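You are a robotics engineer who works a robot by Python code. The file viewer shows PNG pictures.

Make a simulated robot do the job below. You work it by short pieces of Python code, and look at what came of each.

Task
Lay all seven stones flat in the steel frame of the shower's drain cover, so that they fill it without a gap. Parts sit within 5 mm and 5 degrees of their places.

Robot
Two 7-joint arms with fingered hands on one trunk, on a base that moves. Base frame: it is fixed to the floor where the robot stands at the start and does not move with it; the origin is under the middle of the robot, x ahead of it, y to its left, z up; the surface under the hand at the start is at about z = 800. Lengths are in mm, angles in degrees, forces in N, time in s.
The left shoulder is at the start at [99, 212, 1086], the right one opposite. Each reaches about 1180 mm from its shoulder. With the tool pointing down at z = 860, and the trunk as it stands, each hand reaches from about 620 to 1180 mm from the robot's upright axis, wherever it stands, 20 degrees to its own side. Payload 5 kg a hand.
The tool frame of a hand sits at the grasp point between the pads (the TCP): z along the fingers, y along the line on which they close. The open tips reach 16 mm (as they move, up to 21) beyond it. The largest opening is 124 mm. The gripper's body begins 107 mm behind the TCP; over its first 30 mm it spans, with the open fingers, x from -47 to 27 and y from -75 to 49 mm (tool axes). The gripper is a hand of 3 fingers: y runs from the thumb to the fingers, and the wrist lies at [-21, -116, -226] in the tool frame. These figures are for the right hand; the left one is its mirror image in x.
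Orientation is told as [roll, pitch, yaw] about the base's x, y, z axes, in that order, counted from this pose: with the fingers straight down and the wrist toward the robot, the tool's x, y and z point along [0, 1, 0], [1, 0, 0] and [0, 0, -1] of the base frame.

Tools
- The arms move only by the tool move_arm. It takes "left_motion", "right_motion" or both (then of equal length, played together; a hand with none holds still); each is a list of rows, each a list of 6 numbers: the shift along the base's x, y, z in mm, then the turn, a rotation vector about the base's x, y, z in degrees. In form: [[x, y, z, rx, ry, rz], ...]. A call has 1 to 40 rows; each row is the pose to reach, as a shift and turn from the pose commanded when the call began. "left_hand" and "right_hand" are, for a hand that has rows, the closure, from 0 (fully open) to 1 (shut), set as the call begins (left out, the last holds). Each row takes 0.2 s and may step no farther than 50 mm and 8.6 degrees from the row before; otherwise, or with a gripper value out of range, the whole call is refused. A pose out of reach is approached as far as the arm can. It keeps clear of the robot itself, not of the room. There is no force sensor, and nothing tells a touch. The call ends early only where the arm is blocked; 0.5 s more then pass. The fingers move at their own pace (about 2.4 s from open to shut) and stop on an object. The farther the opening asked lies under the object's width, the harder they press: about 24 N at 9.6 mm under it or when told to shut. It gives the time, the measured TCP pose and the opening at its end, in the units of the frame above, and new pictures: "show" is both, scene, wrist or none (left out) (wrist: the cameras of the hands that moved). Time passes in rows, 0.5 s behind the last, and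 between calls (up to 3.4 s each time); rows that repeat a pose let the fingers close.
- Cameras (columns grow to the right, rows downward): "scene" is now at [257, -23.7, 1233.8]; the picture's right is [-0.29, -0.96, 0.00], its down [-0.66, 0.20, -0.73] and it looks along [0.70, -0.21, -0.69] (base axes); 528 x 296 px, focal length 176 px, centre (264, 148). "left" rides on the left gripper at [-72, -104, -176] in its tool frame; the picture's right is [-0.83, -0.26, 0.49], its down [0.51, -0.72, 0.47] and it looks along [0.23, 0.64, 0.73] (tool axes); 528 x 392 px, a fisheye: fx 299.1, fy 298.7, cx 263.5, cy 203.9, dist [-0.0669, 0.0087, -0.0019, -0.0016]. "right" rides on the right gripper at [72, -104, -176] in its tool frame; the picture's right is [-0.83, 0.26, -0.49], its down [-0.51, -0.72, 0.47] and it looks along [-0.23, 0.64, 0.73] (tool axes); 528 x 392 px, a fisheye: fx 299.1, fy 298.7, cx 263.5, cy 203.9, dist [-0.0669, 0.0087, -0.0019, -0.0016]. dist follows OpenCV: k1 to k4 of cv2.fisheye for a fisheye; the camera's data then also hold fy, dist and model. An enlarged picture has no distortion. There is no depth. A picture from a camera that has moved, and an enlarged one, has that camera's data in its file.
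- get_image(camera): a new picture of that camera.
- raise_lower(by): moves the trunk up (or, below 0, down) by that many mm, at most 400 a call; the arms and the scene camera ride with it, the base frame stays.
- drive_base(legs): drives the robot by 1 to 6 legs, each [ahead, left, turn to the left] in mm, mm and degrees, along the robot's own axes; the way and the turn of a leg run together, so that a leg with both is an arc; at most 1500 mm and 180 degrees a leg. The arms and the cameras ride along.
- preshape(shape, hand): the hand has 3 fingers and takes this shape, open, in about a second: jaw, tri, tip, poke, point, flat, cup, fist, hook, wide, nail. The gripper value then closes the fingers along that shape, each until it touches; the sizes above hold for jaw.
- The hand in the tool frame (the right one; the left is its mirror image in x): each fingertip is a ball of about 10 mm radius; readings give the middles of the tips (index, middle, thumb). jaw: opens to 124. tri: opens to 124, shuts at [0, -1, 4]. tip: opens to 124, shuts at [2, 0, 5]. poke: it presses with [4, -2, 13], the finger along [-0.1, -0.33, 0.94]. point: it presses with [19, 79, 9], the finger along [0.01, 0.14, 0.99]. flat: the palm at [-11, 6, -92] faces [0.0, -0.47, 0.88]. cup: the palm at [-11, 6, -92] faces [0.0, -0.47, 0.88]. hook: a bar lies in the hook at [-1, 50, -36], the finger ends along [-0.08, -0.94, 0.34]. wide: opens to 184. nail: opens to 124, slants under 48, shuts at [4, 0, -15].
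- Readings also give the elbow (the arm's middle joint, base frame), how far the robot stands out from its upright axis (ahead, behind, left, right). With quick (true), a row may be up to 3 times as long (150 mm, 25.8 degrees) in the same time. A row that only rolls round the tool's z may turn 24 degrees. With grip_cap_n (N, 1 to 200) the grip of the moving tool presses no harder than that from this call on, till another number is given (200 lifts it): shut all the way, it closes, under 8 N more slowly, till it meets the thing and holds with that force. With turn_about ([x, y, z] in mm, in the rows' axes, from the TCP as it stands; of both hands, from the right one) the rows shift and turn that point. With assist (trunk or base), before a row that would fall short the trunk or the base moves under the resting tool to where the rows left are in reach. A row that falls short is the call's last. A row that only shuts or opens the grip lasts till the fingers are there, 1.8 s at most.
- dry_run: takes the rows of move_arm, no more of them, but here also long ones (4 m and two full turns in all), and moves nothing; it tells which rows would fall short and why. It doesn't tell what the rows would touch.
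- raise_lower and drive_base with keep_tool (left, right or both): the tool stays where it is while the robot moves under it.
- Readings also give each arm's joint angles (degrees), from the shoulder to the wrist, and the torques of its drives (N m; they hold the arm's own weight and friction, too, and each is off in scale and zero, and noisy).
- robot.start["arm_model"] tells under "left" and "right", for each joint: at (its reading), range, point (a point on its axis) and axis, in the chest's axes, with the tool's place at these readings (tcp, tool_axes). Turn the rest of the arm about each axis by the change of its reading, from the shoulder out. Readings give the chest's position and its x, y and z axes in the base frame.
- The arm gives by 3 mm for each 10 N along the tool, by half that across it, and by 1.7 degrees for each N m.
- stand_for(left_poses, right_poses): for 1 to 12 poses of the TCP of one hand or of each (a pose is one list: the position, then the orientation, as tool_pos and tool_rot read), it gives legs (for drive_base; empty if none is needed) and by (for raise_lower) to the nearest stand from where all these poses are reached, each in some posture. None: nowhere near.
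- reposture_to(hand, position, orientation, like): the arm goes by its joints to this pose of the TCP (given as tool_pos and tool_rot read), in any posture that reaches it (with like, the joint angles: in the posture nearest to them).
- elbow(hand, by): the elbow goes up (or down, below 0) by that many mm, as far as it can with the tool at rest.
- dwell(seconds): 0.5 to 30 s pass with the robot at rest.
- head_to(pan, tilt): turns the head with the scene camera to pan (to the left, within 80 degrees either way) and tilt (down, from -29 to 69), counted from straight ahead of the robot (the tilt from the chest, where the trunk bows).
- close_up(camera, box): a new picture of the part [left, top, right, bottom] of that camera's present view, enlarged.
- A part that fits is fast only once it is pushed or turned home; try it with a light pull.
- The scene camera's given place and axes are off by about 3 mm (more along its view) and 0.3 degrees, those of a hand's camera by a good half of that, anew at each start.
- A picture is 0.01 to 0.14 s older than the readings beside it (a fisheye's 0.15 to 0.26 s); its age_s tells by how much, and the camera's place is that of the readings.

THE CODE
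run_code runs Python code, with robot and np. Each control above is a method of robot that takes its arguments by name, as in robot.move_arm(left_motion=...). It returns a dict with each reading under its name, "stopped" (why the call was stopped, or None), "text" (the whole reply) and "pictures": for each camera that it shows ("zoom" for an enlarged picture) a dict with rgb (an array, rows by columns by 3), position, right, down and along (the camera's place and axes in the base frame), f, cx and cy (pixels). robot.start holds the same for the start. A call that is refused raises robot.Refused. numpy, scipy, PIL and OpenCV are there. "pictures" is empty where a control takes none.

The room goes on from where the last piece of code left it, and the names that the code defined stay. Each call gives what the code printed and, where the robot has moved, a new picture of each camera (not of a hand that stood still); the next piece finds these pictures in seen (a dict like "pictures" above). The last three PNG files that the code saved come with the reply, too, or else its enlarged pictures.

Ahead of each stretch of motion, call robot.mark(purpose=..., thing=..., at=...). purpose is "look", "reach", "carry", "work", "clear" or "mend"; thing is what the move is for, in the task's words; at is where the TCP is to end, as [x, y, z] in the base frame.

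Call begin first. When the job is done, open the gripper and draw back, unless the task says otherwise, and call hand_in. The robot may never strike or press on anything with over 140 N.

Request:
begin()

```text
The code runs in /workdir/runs/start0.
time_s: 0.0
left_tool_pos: [693.6, 172.2, 996.8]
left_tool_rot: [0.0, 0.0, 0.1]
left_grip_width: 124.1
left_shape: jaw
left_fingertips: [[-8.8, 71.3, 3.9], [16.7, 71.4, 5.3], [0.0, -72.8, 2.4]]
left_joint angles: [96.2, 37.8, -32.5, 123.7, 49.3, -115.2, 50.0]
left_joint torques: [35.12, 4.04, 16.22, 1.36, -0.65, 1.22, -0.06]
left_elbow: [452.5, 489.5, 918.6]
right_tool_pos: [588.0, -367.3, 1070.3]
right_tool_rot: [0.0, 0.1, 0.0]
right_grip_width: 123.7
right_shape: jaw
right_fingertips: [[8.2, 71.0, 4.2], [-16.1, 72.0, 5.4], [-0.1, -71.9, 1.9]]
right_joint angles: [92.0, 70.9, -17.7, 128.8, -103.0, 102.8, -136.7]
right_joint torques: [24.37, 13.56, 11.24, -3.28, -1.05, -1.12, 0.28]
right_elbow: [255.1, -659.2, 1020.3]
trunk travel left (down, up): [-275.0, 288.0]
robot x, y, heading: [-1.8, -1.8, -0.1]
stands out: [790.0, 297.0, 582.0, 754.0]
chest position: [82.0, 0.1, 1097.5]
chest axes: [[0.8074, 0.0, -0.59], [0.0, 1.0, 0.0], [0.59, 0.0, 0.8074]]
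head pan, tilt: [-16.6, 43.3]
at 0 s; pictures: scene, right, left
```

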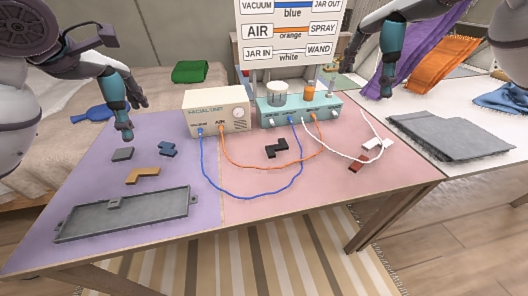

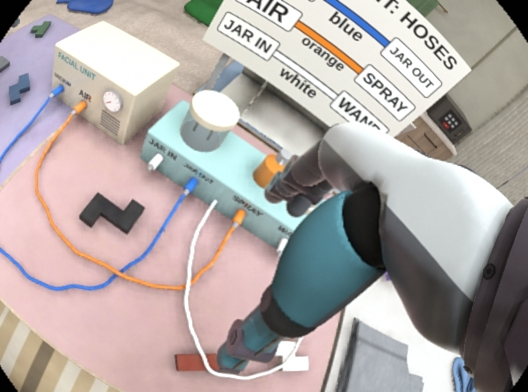

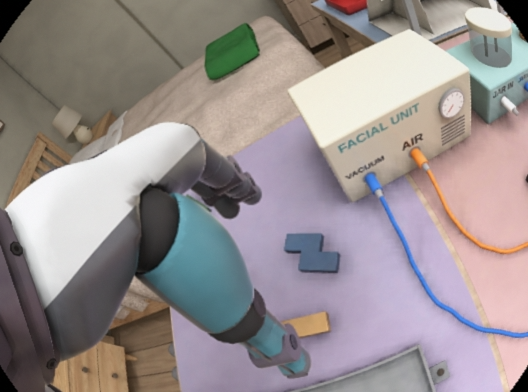

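```python
from PIL import Image
import cv2
print(robot.start.keys())
print({k:(v if k!='rgb' else v.shape) for k,v in robot.start['pictures']['scene'].items()})
def save(p,name,s=1):
    im=Image.fromarray(p['rgb'] if isinstance(p,dict) else p)
    if s!=1: im=im.resize((int(im.width*s),int(im.height*s)),Image.LANCZOS)
    im.save(name)
z1=robot.close_up(camera='scene',box=[40,110,220,260])['pictures']['zoom']
print({k:(v if k!='rgb' else v.shape) for k,v in z1.items()})
z2=robot.close_up(camera='scene',box=[240,100,420,210])['pictures']['zoom']
save(z1,'a.png');save(z2,'b.png');save(robot.start['pictures']['scene'],'c.png',3)
print(robot.start['arm_model'])
```

```text
dict_keys(['stopped', 'text', 'time_s', 'left_tool_pos', 'left_tool_rot', 'left_grip_width', 'left_shape', 'left_fingertips', 'left_joint angles', 'left_joint torques', 'left_elbow', 'right_tool_pos', 'right_tool_rot', 'right_grip_width', 'right_shape', 'right_fingertips', 'right_joint angles', 'right_joint torques', 'right_elbow', 'trunk travel left (down, up)', 'robot x, y, heading', 'stands out', 'chest position', 'chest axes', 'head pan, tilt', 'pictures', 'arm_model'])
{'position': array([ 257. ,  -23.7, 1233.8]), 'right': array([-0.2864, -0.9581,  0.    ]), 'down': array([-0.6567,  0.1963, -0.7282]), 'along': array([ 0.6977, -0.2085, -0.6854]), 'f': 176.1, 'cx': 264.0, 'cy': 148.0, 'age_s': 0.041, 'rgb': (296, 528, 3)}
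{'position': array([ 257. ,  -23.7, 1233.8]), 'right': array([-0.2864, -0.9581,  0.    ]), 'down': array([-0.6567,  0.1963, -0.7282]), 'along': array([ 0.6977, -0.2085, -0.6854]), 'f': 347.4, 'cx': 521.0, 'cy': 75.0, 'age_s': 0.041, 'rgb': (296, 528, 3)}
{'left': {'at': [96.17, 37.83, -32.51, 123.66, 49.29, -115.17, 50.01], 'range': [[-66.0, 170.0], [-23.0, 147.0], [-147.0, 147.0], [2.0, 144.0], [-164.0, 164.0], [-115.0, 115.0], [-172.0, 172.0]], 'point': [[20.0, 127.9, 0.0], [20.0, 211.7, 0.0], [132.7, 299.7, 12.2], [404.2, 489.9, 72.0], [398.7, 401.8, 188.0], [327.3, 193.6, 392.3], [379.9, 193.6, 376.4]], 'axis': [[0.0, -1.0, 0.0], [-0.1075, 0.0, 0.9942], [-0.7853, -0.6133, -0.0849], [0.572, -0.6661, -0.4787], [0.238, 0.6933, -0.6802], [-0.222, -0.643, -0.733], [-0.957, -0.0002, 0.29]], 'slides': [False, False, False, False, False, False, False], 'tcp': [553.8, 172.3, 278.5], 'tool_axes': [[-0.0003, 1.0, -0.0003], [0.8076, 0.0004, 0.5898], [0.5898, -0.0001, -0.8076]]}, 'right': {'at': [91.97, 70.94, -17.7, 128.8, -102.99, 102.76, -136.71], 'range': [[-66.0, 170.0], [-23.0, 147.0], [-147.0, 147.0], [2.0, 144.0], [-164.0, 164.0], [-115.0, 115.0], [-172.0, 172.0]], 'point': [[20.0, -128.0, 0.0], [20.0, -211.7, 0.0], [66.8, -347.4, 1.6], [185.2, -660.4, 39.9], [199.2, -589.9, 166.8], [197.3, -388.8, 389.8], [250.0, -388.9, 373.9]], 'axis': [[0.0, -1.0, 0.0], [0.0344, 0.0, -0.9994], [0.3263, -0.9452, 0.0112], [-0.9104, -0.3111, 0.2728], [-0.0063, 0.6697, 0.7426], [-0.1984, 0.7271, -0.6573], [0.9573, -0.0002, -0.2892]], 'slides': [False, False, False, False, False, False, False], 'tcp': [423.9, -367.6, 276.2], 'tool_axes': [[-0.0001, 1.0, -0.0012], [0.8071, 0.0008, 0.5905], [0.5905, -0.0009, -0.8071]]}}
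at 0 s; pictures: a.png, b.png, c.png
```

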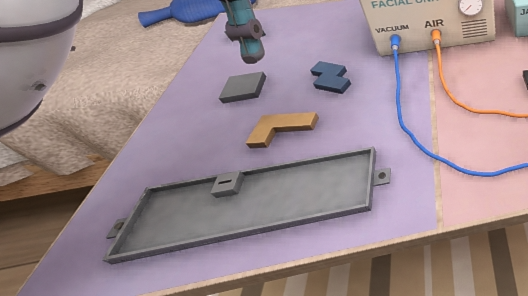

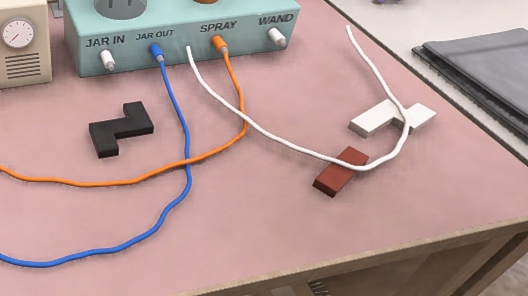

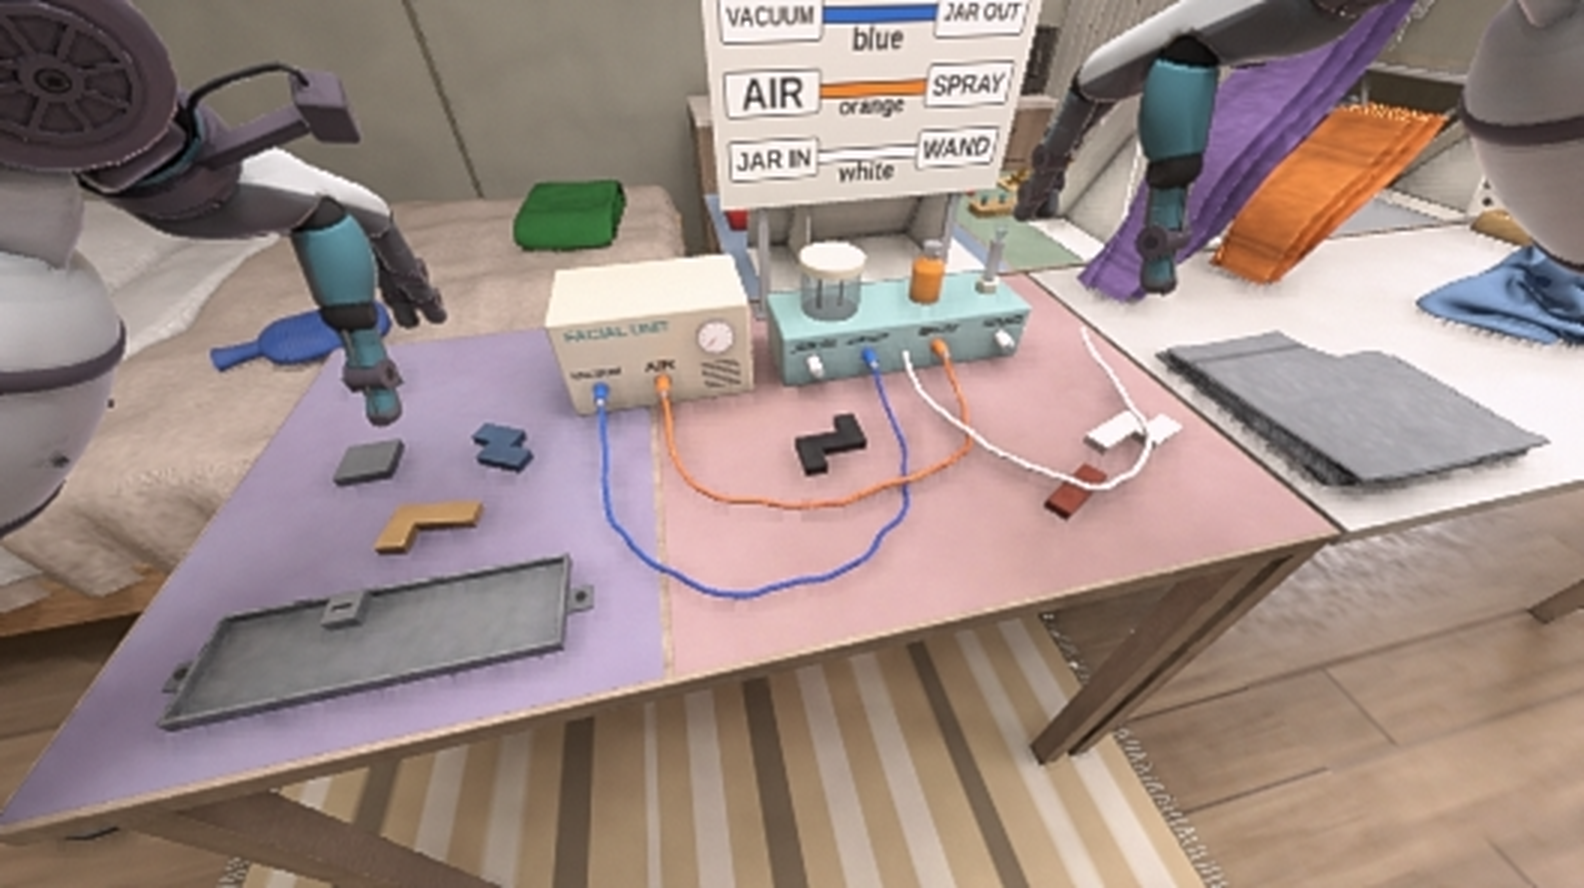

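```python
def proj(p,P):
    P=np.asarray(P,float); d=P-p['position']
    x=d@p['right'];y=d@p['down'];z=d@p['along']
    fx=p['f'];fy=p.get('fy',fx)
    if p.get('dist') is not None and np.any(np.array(p['dist'])!=0):
        r=np.hypot(x,y);th=np.arctan2(r,z);k=p['dist']
        td=th*(1+k[0]*th**2+k[1]*th**4+k[2]*th**6+k[3]*th**8)
        s=td/np.maximum(r,1e-9)
        return np.stack([p['cx']+fx*x*s,p['cy']+fy*y*s],-1)
    z=np.where(z>1e-6,z,1e-6)
    return np.stack([p['cx']+fx*x/z,p['cy']+fy*y/z],-1)
def ray(p,uv):
    uv=np.asarray(uv,float)
    fx=p['f'];fy=p.get('fy',fx)
    a=(uv[...,0]-p['cx'])/fx;b=(uv[...,1]-p['cy'])/fy
    if p.get('dist') is not None and np.any(np.array(p['dist'])!=0):
        td=np.hypot(a,b);k=p['dist'];th=td.copy()
        for _ in range(20): th=td/(1+k[0]*th**2+k[1]*th**4+k[2]*th**6+k[3]*th**8)
        s=np.tan(th)/np.maximum(td,1e-9);a=a*s;b=b*s
    return a[...,None]*p['right']+b[...,None]*p['down']+p['along']
def bp(p,uv,z):
    d=ray(p,uv);t=(z-p['position'][2])/d[...,2]
    return p['position']+d*t[...,None]
def ortho(p,x0,x1,y0,y1,z,s=2,grid=20):
    xs=np.arange(x1,x0,-1/s);ys=np.arange(y1,y0,-1/s)
    X,Y=np.meshgrid(xs,ys,indexing='ij')
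    uv=proj(p,np.stack([X,Y,np.full_like(X,z)],-1)).astype(np.float32)
    im=cv2.remap(p['rgb'],uv[...,0],uv[...,1],cv2.INTER_CUBIC)
    if grid:
        for x in range(int(np.ceil(x0/grid))*grid,int(x1)+1,grid):
            r=int(round((x1-x)*s));cv2.line(im,(0,r),(6,r),(255,255,0),1);cv2.putText(im,str(x),(8,r+4),0,0.35,(255,255,0),1)
            for y in range(int(np.ceil(y0/grid))*grid,int(y1)+1,grid):
                cv2.circle(im,(int(round((y1-y)*s)),r),1,(0,255,255),-1)
        for y in range(int(np.ceil(y0/grid))*grid,int(y1)+1,grid):
            c=int(round((y1-y)*s));cv2.line(im,(c,0),(c,6),(255,255,0),1);cv2.putText(im,str(y),(c-12,16),0,0.35,(255,255,0),1)
    return im
def zoom(cam,box): return robot.close_up(camera=cam,box=box)['pictures']['zoom']
S=robot.start['pictures']
print({k:(v if k!='rgb' else v.shape) for k,v in S['left'].items()})
zA=zoom('scene',[95,128,195,194]);zB=zoom('scene',[330,100,418,180]); zC=zoom('right',[0,0,110,120])
save(zA,'a.png',2);save(zB,'b.png',2);save(zC,'c.png',2)
print({k:(v if k!='rgb' else v.shape) for k,v in zC.items()})
```

```text
{'position': array([ 589.8,   99.4, 1172.1]), 'right': array([-0.2618, -0.8303, -0.492 ]), 'down': array([-0.7234,  0.5063, -0.4695]), 'along': array([ 0.6389,  0.2331, -0.7332]), 'f': 299.1, 'cx': 263.5, 'cy': 203.9, 'fy': 298.7, 'dist': array([-0.0669,  0.0087, -0.0019, -0.0016]), 'model': 'fisheye', 'age_s': 0.223, 'rgb': (392, 528, 3)}
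{'position': array([ 482.7, -293.8, 1247.3]), 'right': array([ 0.2629, -0.8292,  0.4933]), 'down': array([-0.7198, -0.509 , -0.472 ]), 'along': array([ 0.6424, -0.2311, -0.7307]), 'f': 290.6, 'cx': 623.0, 'cy': 623.0, 'age_s': 0.192, 'rgb': (528, 528, 3)}
at 0 s; pictures: a.png, b.png, c.png
```

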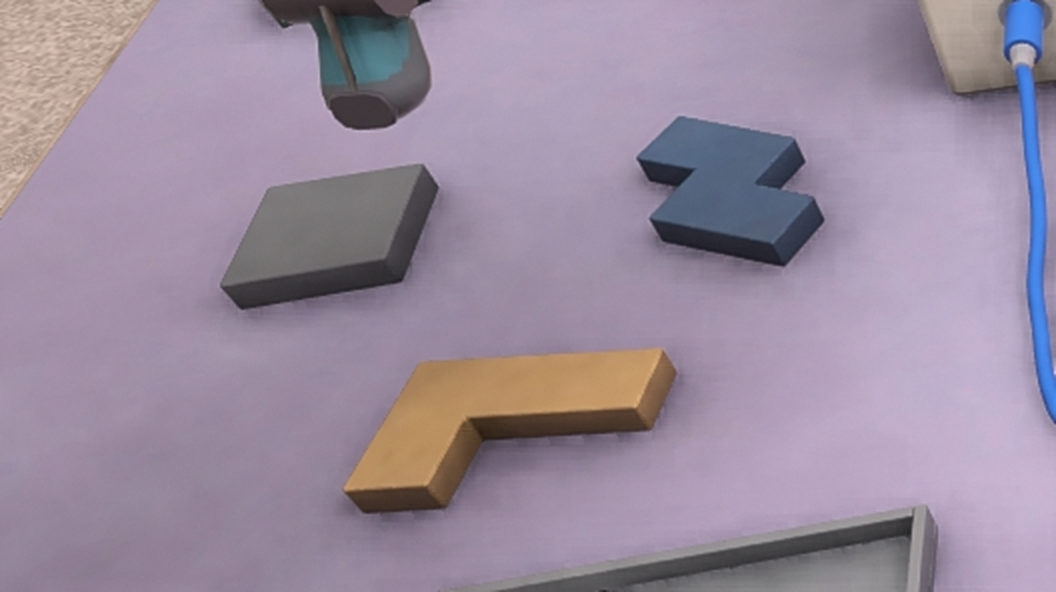

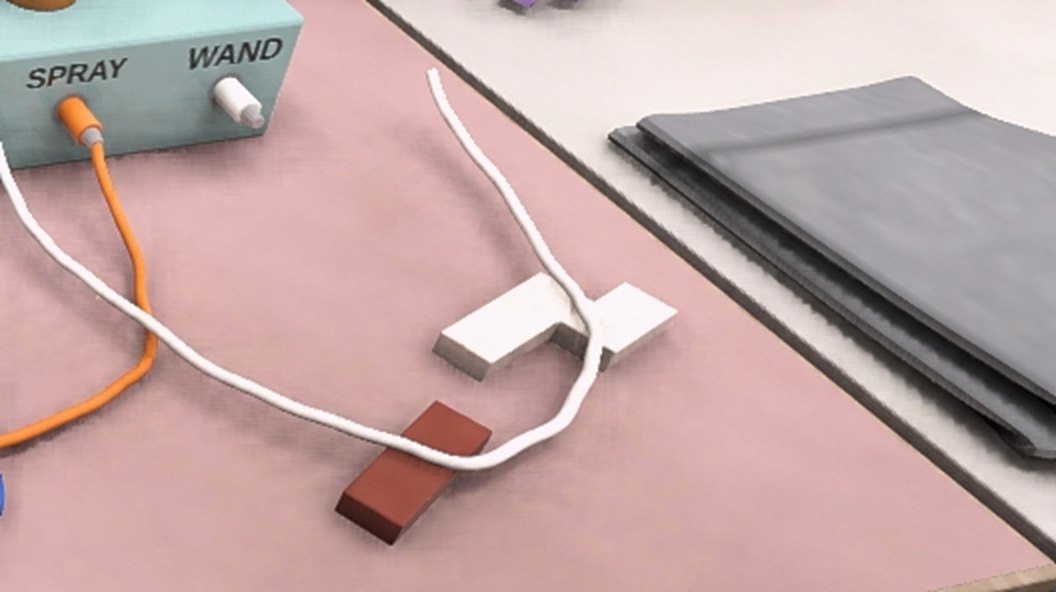

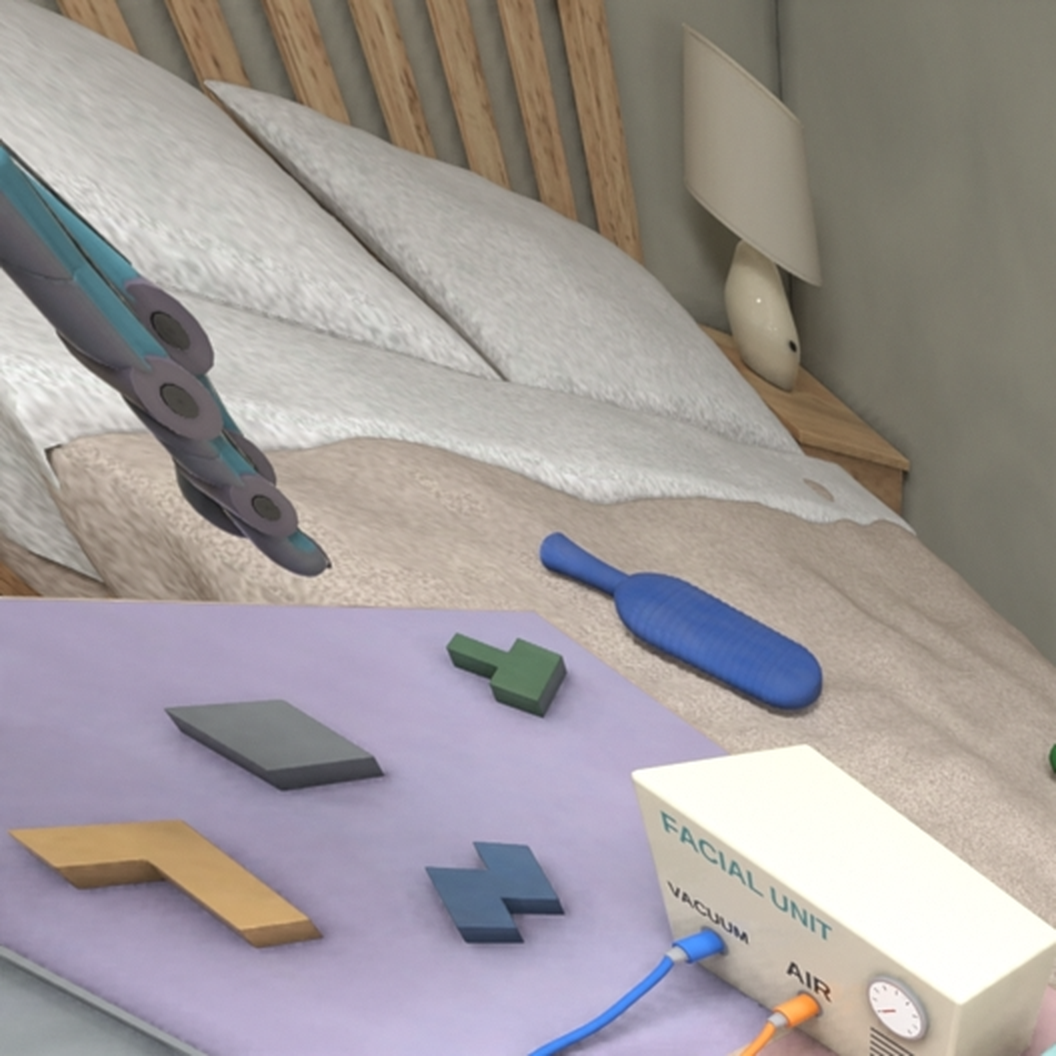

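```python
def zoom_at(cam,base,P,half):
    uv=proj(base,P); H,W=base['rgb'].shape[:2]
    hw=half; hh=half*(296/528 if cam=='scene' else 392/528)
    l=int(round(min(max(uv[0]-hw,0),W-2*hw)));t=int(round(min(max(uv[1]-hh,0),H-2*hh)))
    return zoom(cam,[l,t,int(l+2*hw),int(t+2*hh)])
def mosaic(pics,x0,x1,y0,y1,z,s=2,grid=20):
    xs=np.arange(x1,x0,-1/s);ys=np.arange(y1,y0,-1/s)
    X,Y=np.meshgrid(xs,ys,indexing='ij');P=np.stack([X,Y,np.full_like(X,z)],-1)
    acc=np.zeros(X.shape+(3,));w=np.zeros(X.shape)
    for p in pics:
        uv=proj(p,P).astype(np.float32);H,W=p['rgb'].shape[:2]
        m=np.minimum(np.minimum(uv[...,0],W-1-uv[...,0]),np.minimum(uv[...,1],H-1-uv[...,1])).clip(0,30)
        im=cv2.remap(p['rgb'],uv[...,0],uv[...,1],cv2.INTER_CUBIC)
        acc+=im*m[...,None];w+=m
    im=(acc/np.maximum(w,1e-6)[...,None]).astype(np.uint8)
    if grid:
        for x in range(int(np.ceil(x0/grid))*grid,int(x1)+1,grid):
            r=int(round((x1-x)*s));cv2.putText(im,str(x),(2,r+4),0,0.35,(255,255,0),1)
            for y in range(int(np.ceil(y0/grid))*grid,int(y1)+1,grid):
                cv2.circle(im,(int(round((y1-y)*s)),r),1,(0,255,255),-1)
        for y in range(int(np.ceil(y0/grid))*grid,int(y1)+1,grid):
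            c=int(round((y1-y)*s));cv2.putText(im,str(y),(c-12,10),0,0.35,(255,255,0),1)
    return im
tilesL=[zoom('scene',[l,t,l+88,t+50]) for l in (45,120) for t in (125,165,205)]
tilesR=[zoom('scene',[l,t,l+88,t+50]) for l in (250,320) for t in (100,135)]
save(mosaic(tilesL,440,900,-20,440,812,2.2),'a.png')
save(mosaic(tilesR,440,800,-600,-120,812,2.2),'b.png')
zD=zoom('right',[150,290,330,392]);save(zD,'c.png',2)
```

```text
at 0 s; pictures: a.png, b.png, c.png
```

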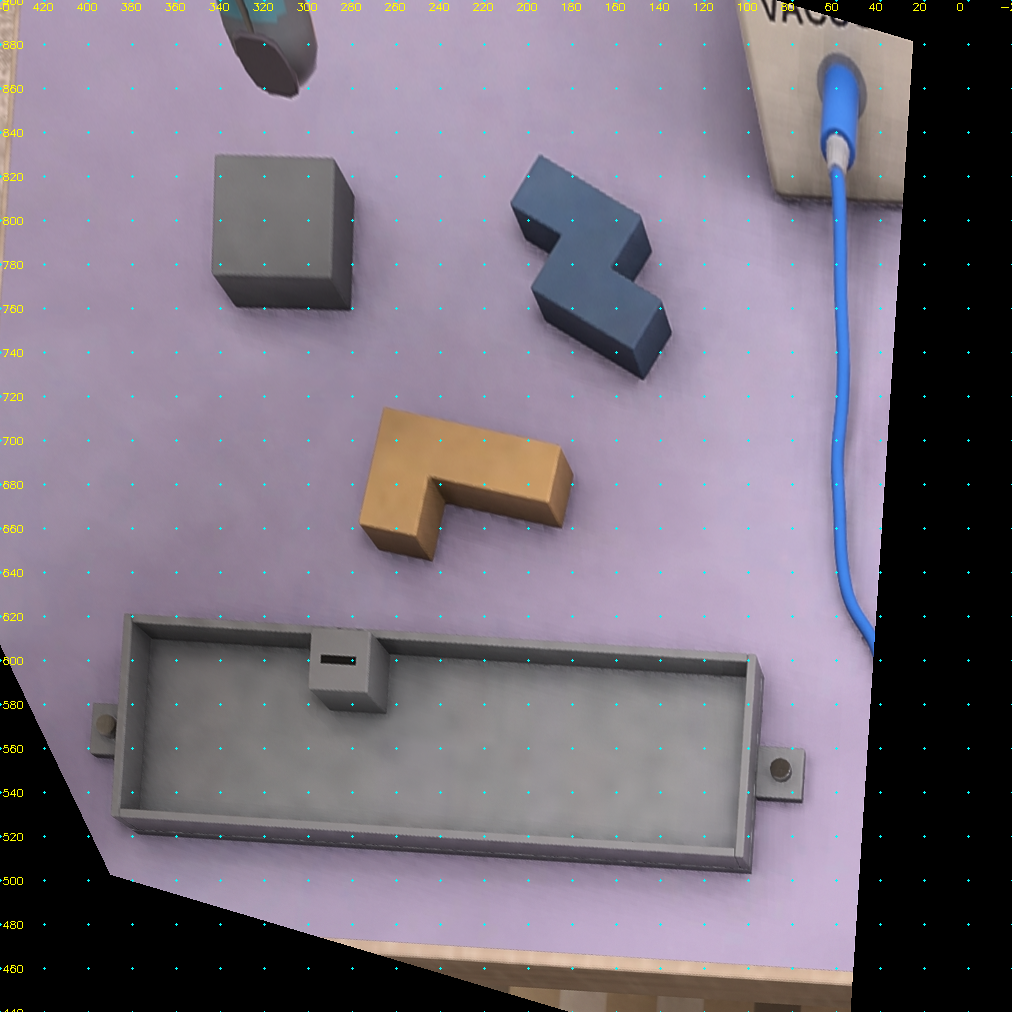

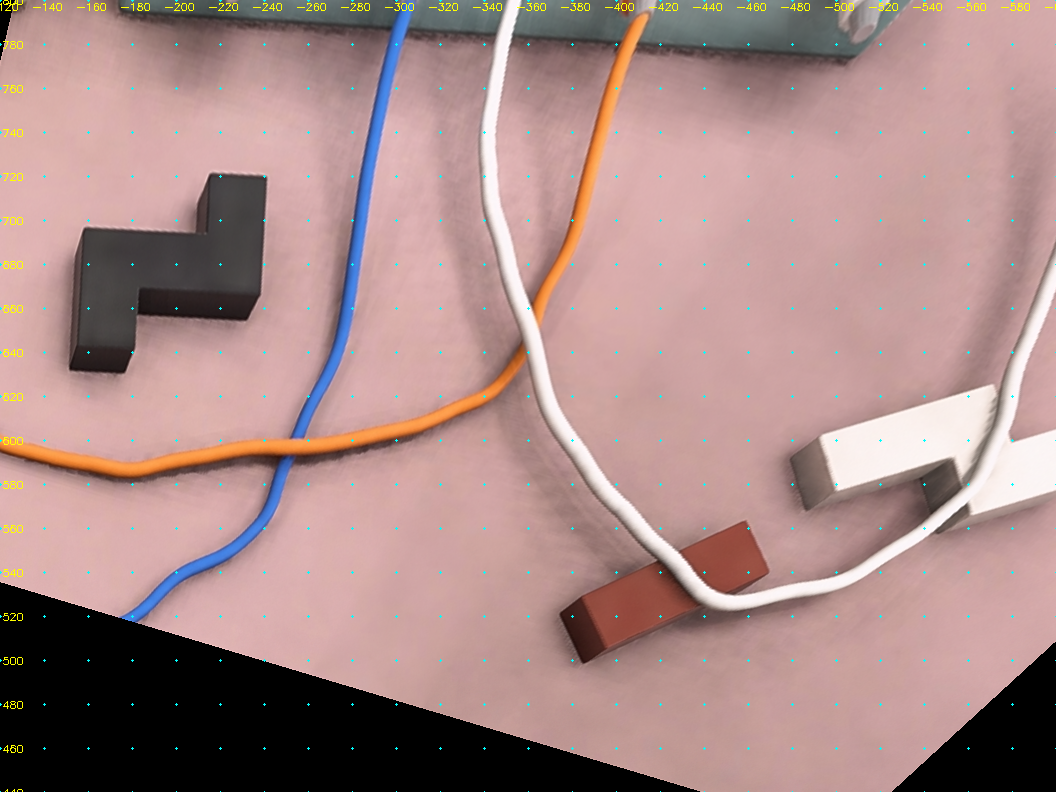

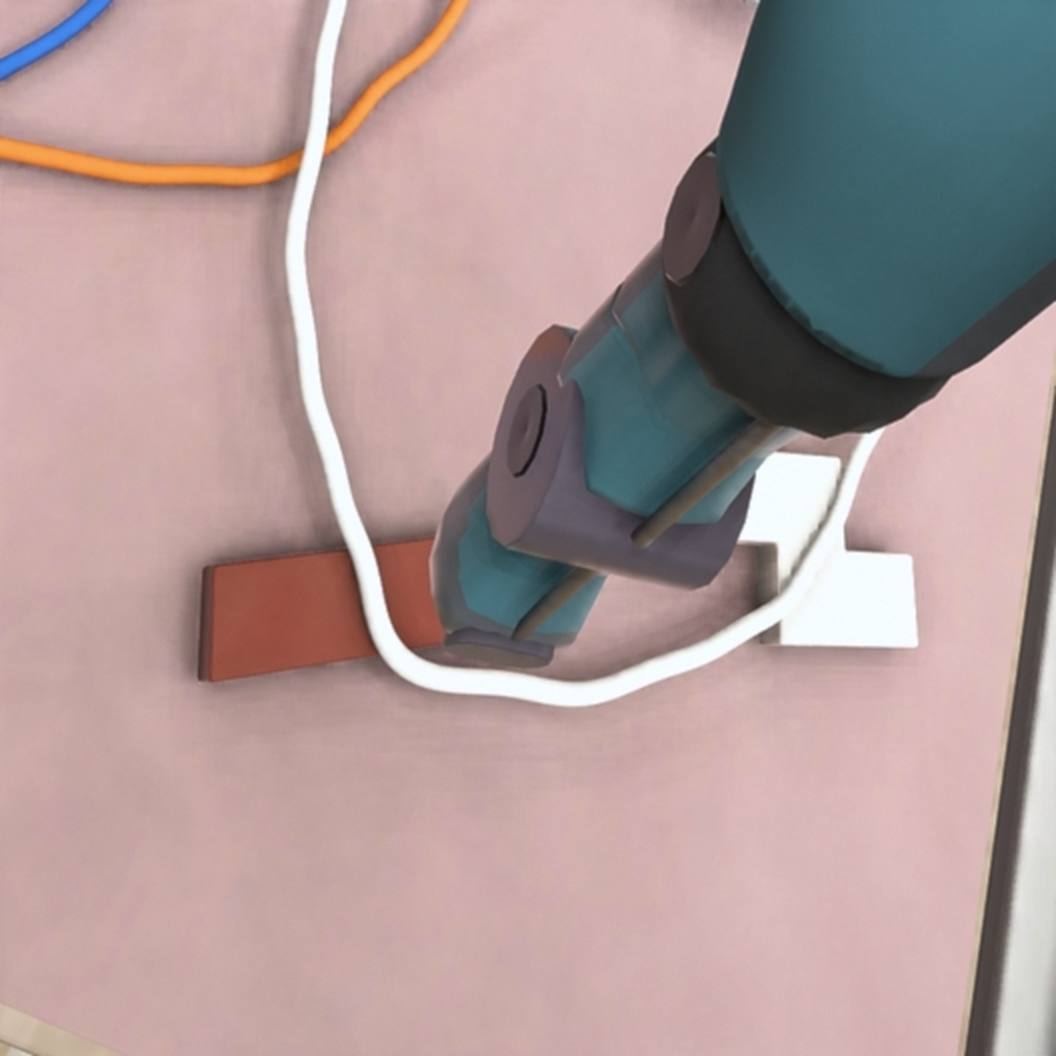

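```python
zG=zoom('right',[20,10,70,55])
save(zG,'a.png',1.5)
save(mosaic([zC],640,1060,100,460,812,2.4),'b.png')
tR=[zoom('right',[l,t,l+130,t+130]) for l in (60,150,240) for t in (170,262)]
tS=[zoom('scene',[l,t,l+88,t+50]) for l in (255,325) for t in (95,135)]
a=mosaic(tR,460,880,-700,-120,812,1.8);b=mosaic(tS,460,880,-700,-120,812,1.8)
save(np.concatenate([a,b],0),'c.png')
```

```text
at 0 s; pictures: a.png, b.png, c.png
```

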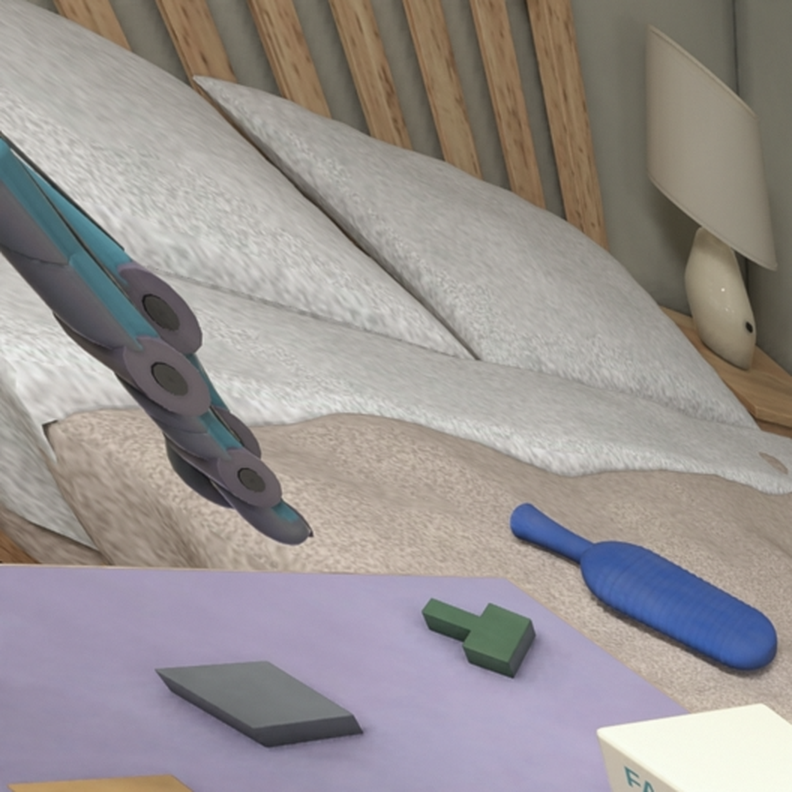

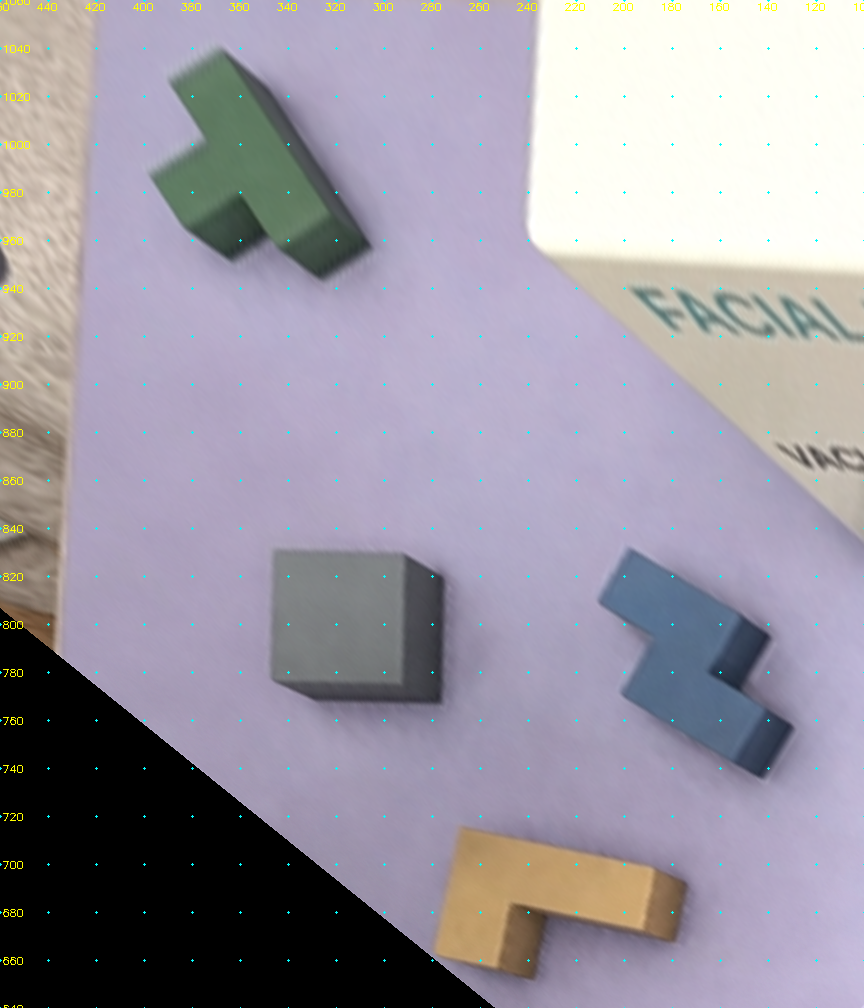

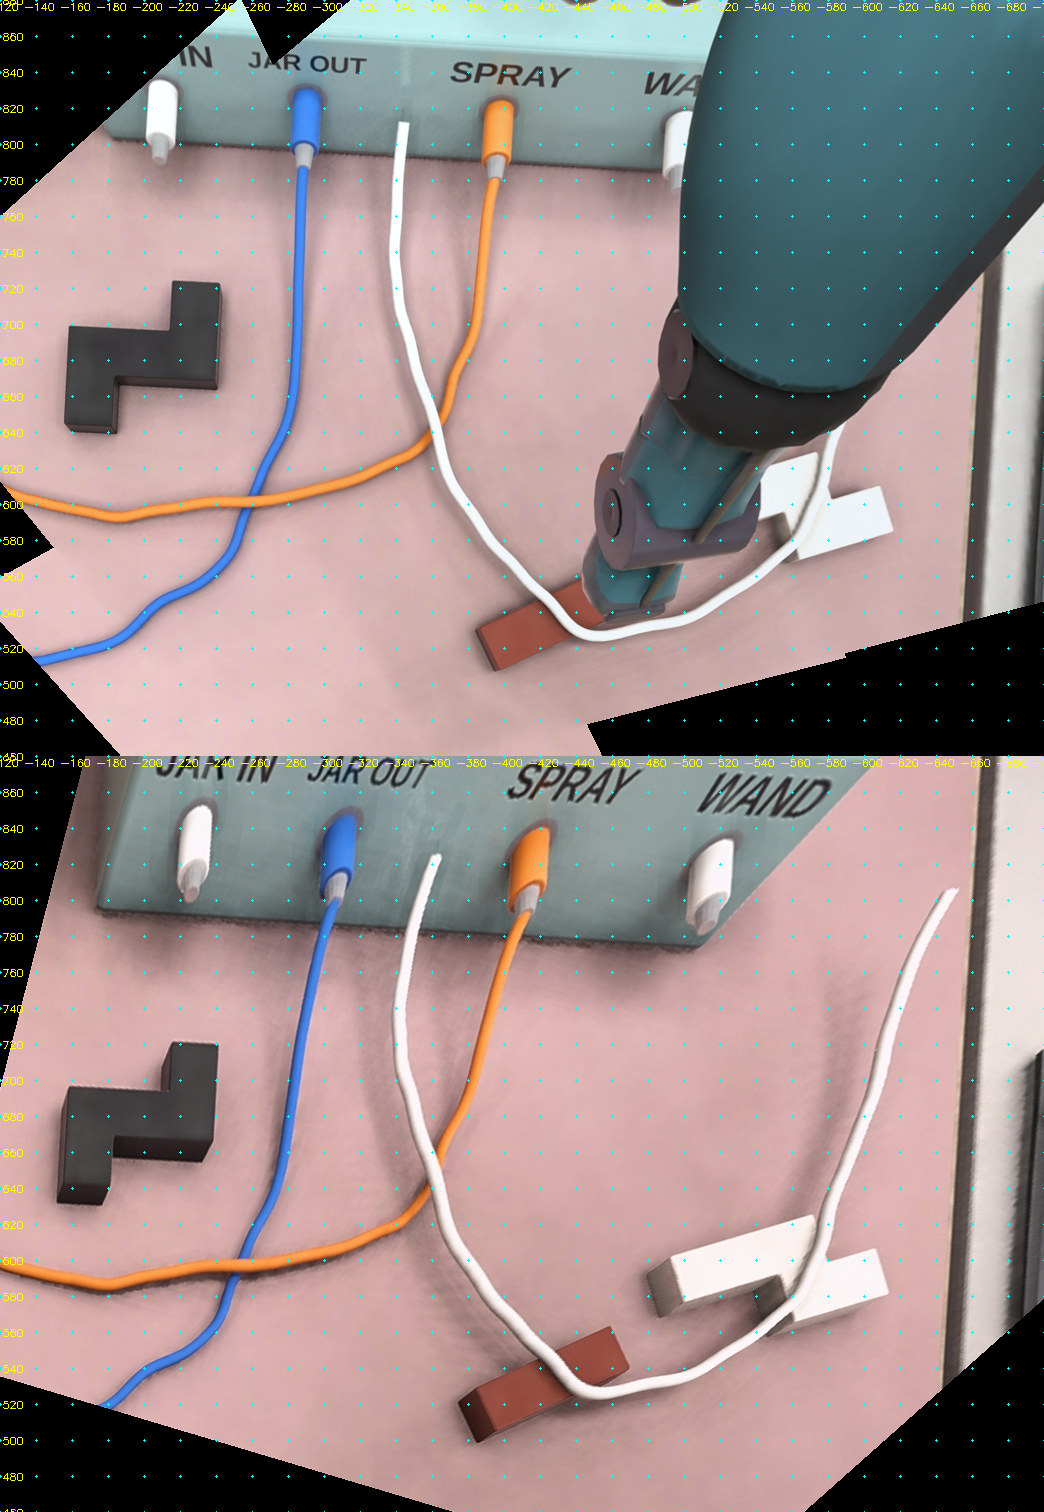

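```python
shapes={'grey':["XX","XX"],'blue':["XX.",".XX"],'orange':["XXX","X.."],'black':["..X","XXX","X.."],'white':["XXX.","..XX"],'red':["XXX"],'green':["XXX",".X."]}
def cells(s): return [(r,c) for r,row in enumerate(s) for c,ch in enumerate(row) if ch=='X']
def norm(cs):
    r0=min(r for r,c in cs);c0=min(c for r,c in cs);return tuple(sorted((r-r0,c-c0) for r,c in cs))
def oris(s,flip):
    out={}
    for f in ([0,1] if flip else [0]):
        cs=[(r,-c if f else c) for r,c in cells(s)]
        for k in range(4):
            out.setdefault(norm(cs),(f,k*90)); cs=[(-c,r) for r,c in cs]  # CCW
    return out
def solve(flip):
    sols=[];O={n:oris(s,flip) for n,s in shapes.items()}
    def rec(occ,left,pl):
        if not left: sols.append(dict(pl));return
        r,c=next((r,c) for c in range(10) for r in range(3) if (r,c) not in occ)
        for n in left:
            for cs,k in O[n].items():
                a=min(cs,key=lambda t:(t[1],t[0]))
                q=[(r+x-a[0],c+y-a[1]) for x,y in cs]
                if all(0<=x<3 and 0<=y<10 and (x,y) not in occ for x,y in q):
                    rec(occ|set(q),[m for m in left if m!=n],pl+[(n,(q,k))])
    rec({(0,3)},list(shapes),[])
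    return sols
L={'grey':'O','blue':'Z','orange':'L','black':'K','white':'N','red':'I','green':'T'}
sols=solve(False);print(len(sols),len(solve(True)))
for s in sols:
    g=[['#']*10 for _ in range(3)]
    for n,(q,k) in s.items():
        for r,c in q:g[r][c]=L[n]
    print('\n'.join(''.join(r) for r in g),{n:k[1] for n,(q,k) in s.items()},'\n')
save(mosaic(tilesL,500,640,240,410,812,6,grid=10),'a.png')
save(mosaic(tilesL,490,630,60,230,812,6,grid=10),'b.png')
tL=[zoom('left',[l,t,l+110,t+82]) for l,t in ((350,310),(260,205),(250,290))]
save(mosaic(tL,520,860,60,300,812,3),'c.png')
```

```text
1 1
NNN#KKIIIT
OONNLKZZTT
OOLLLKKZZT {'white': 0, 'grey': 0, 'orange': 180, 'black': 90, 'red': 0, 'blue': 0, 'green': 270}
at 0 s; pictures: a.png, b.png, c.png
```

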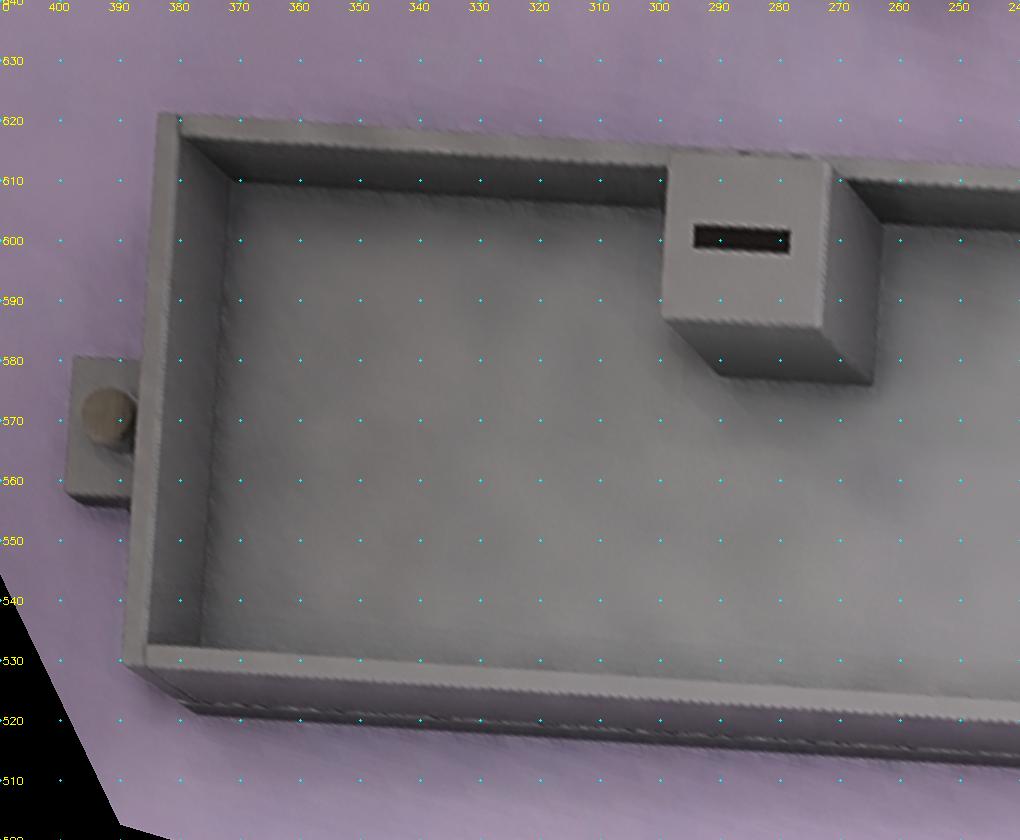

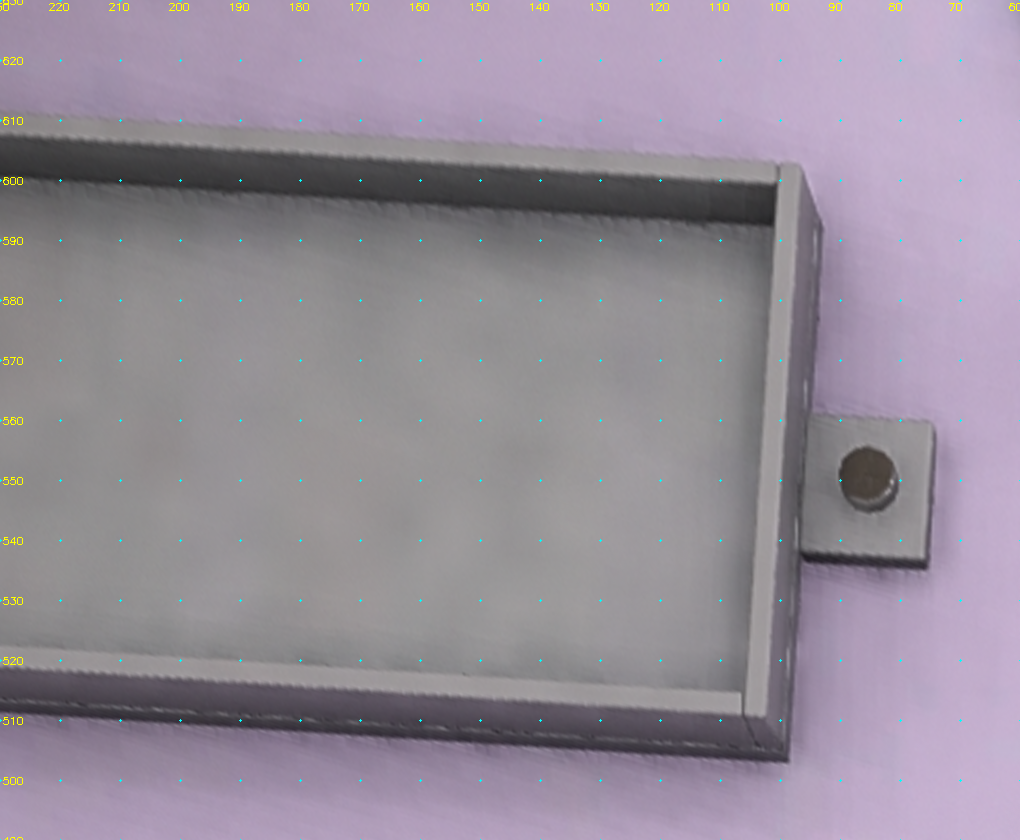

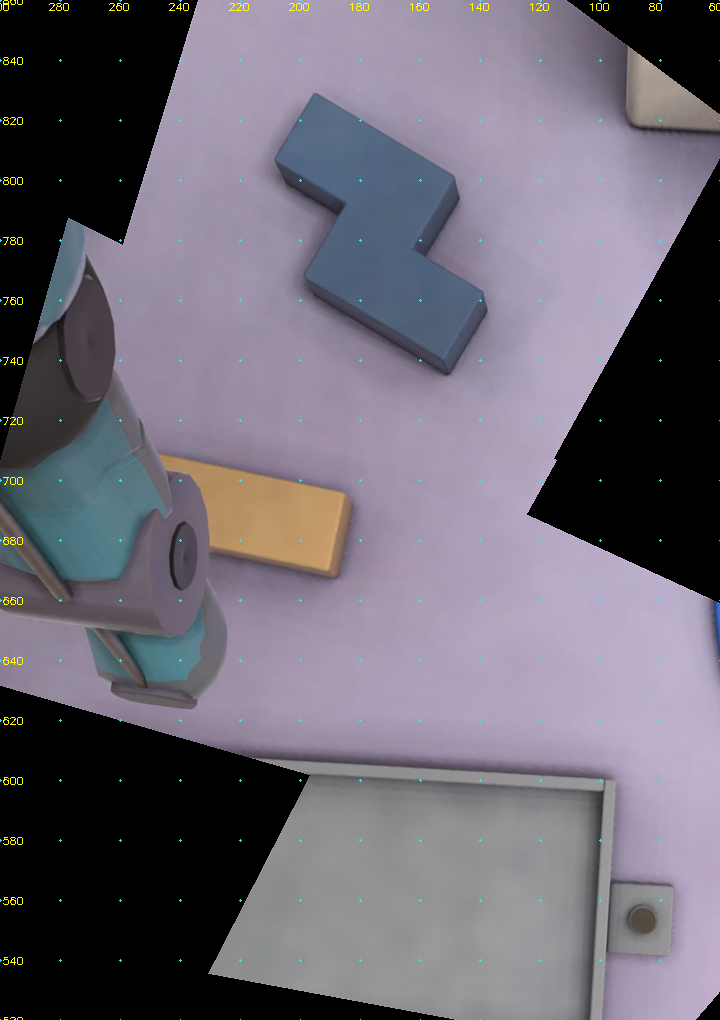

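```python
from scipy.spatial.transform import Rotation as Rot
R0=np.array([[0,1,0],[1,0,0],[0,0,-1.]]).T
def Rtool(rpy): return Rot.from_euler('xyz',rpy,degrees=True).as_matrix()@R0
st=robot.start
for h in ('left','right'):
    Rm=Rtool(st[h+'_tool_rot']);
    tips=np.array(st[h+'_tool_pos'])+np.array(st[h+'_fingertips'])@Rm.T
    print(h,tips.round(1),proj(S['scene'],tips).round(0),proj(S['right'],tips).round(0),proj(S['left'],tips).round(0))
a=zoom('scene',[95,80,183,145]);b=zoom('left',[180,140,280,230]);c=zoom('left',[230,300,330,392]);d=zoom('right',[250,140,350,230])
print(a['rgb'].shape,b['rgb'].shape,c['rgb'].shape,d['rgb'].shape)
save(a,'a.png',2);save(b,'b.png',1.5);save(c,'c.png',1.5)
```

```text
left [[764.9 163.5 992.9]
 [765.  189.  991.5]
 [620.8 172.1 994.4]] [[145. 104.]
 [135. 105.]
 [128. 136.]] [[ 15.  22.]
 [ 10.  20.]
 [-45.  63.]] [[251. 192.]
 [228. 208.]
 [294. 359.]]
right [[ 659.  -359.1 1066. ]
 [ 660.  -383.4 1064.8]
 [ 516.1 -367.4 1068.5]] [[342.  69.]
 [350.  69.]
 [387.  92.]] [[276. 195.]
 [298. 208.]
 [235. 357.]] [[591.  21.]
 [591.  20.]
 [609. 103.]]
(296, 528, 3) (528, 528, 3) (528, 528, 3) (528, 528, 3)
at 0 s; pictures: a.png, b.png, c.png
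```

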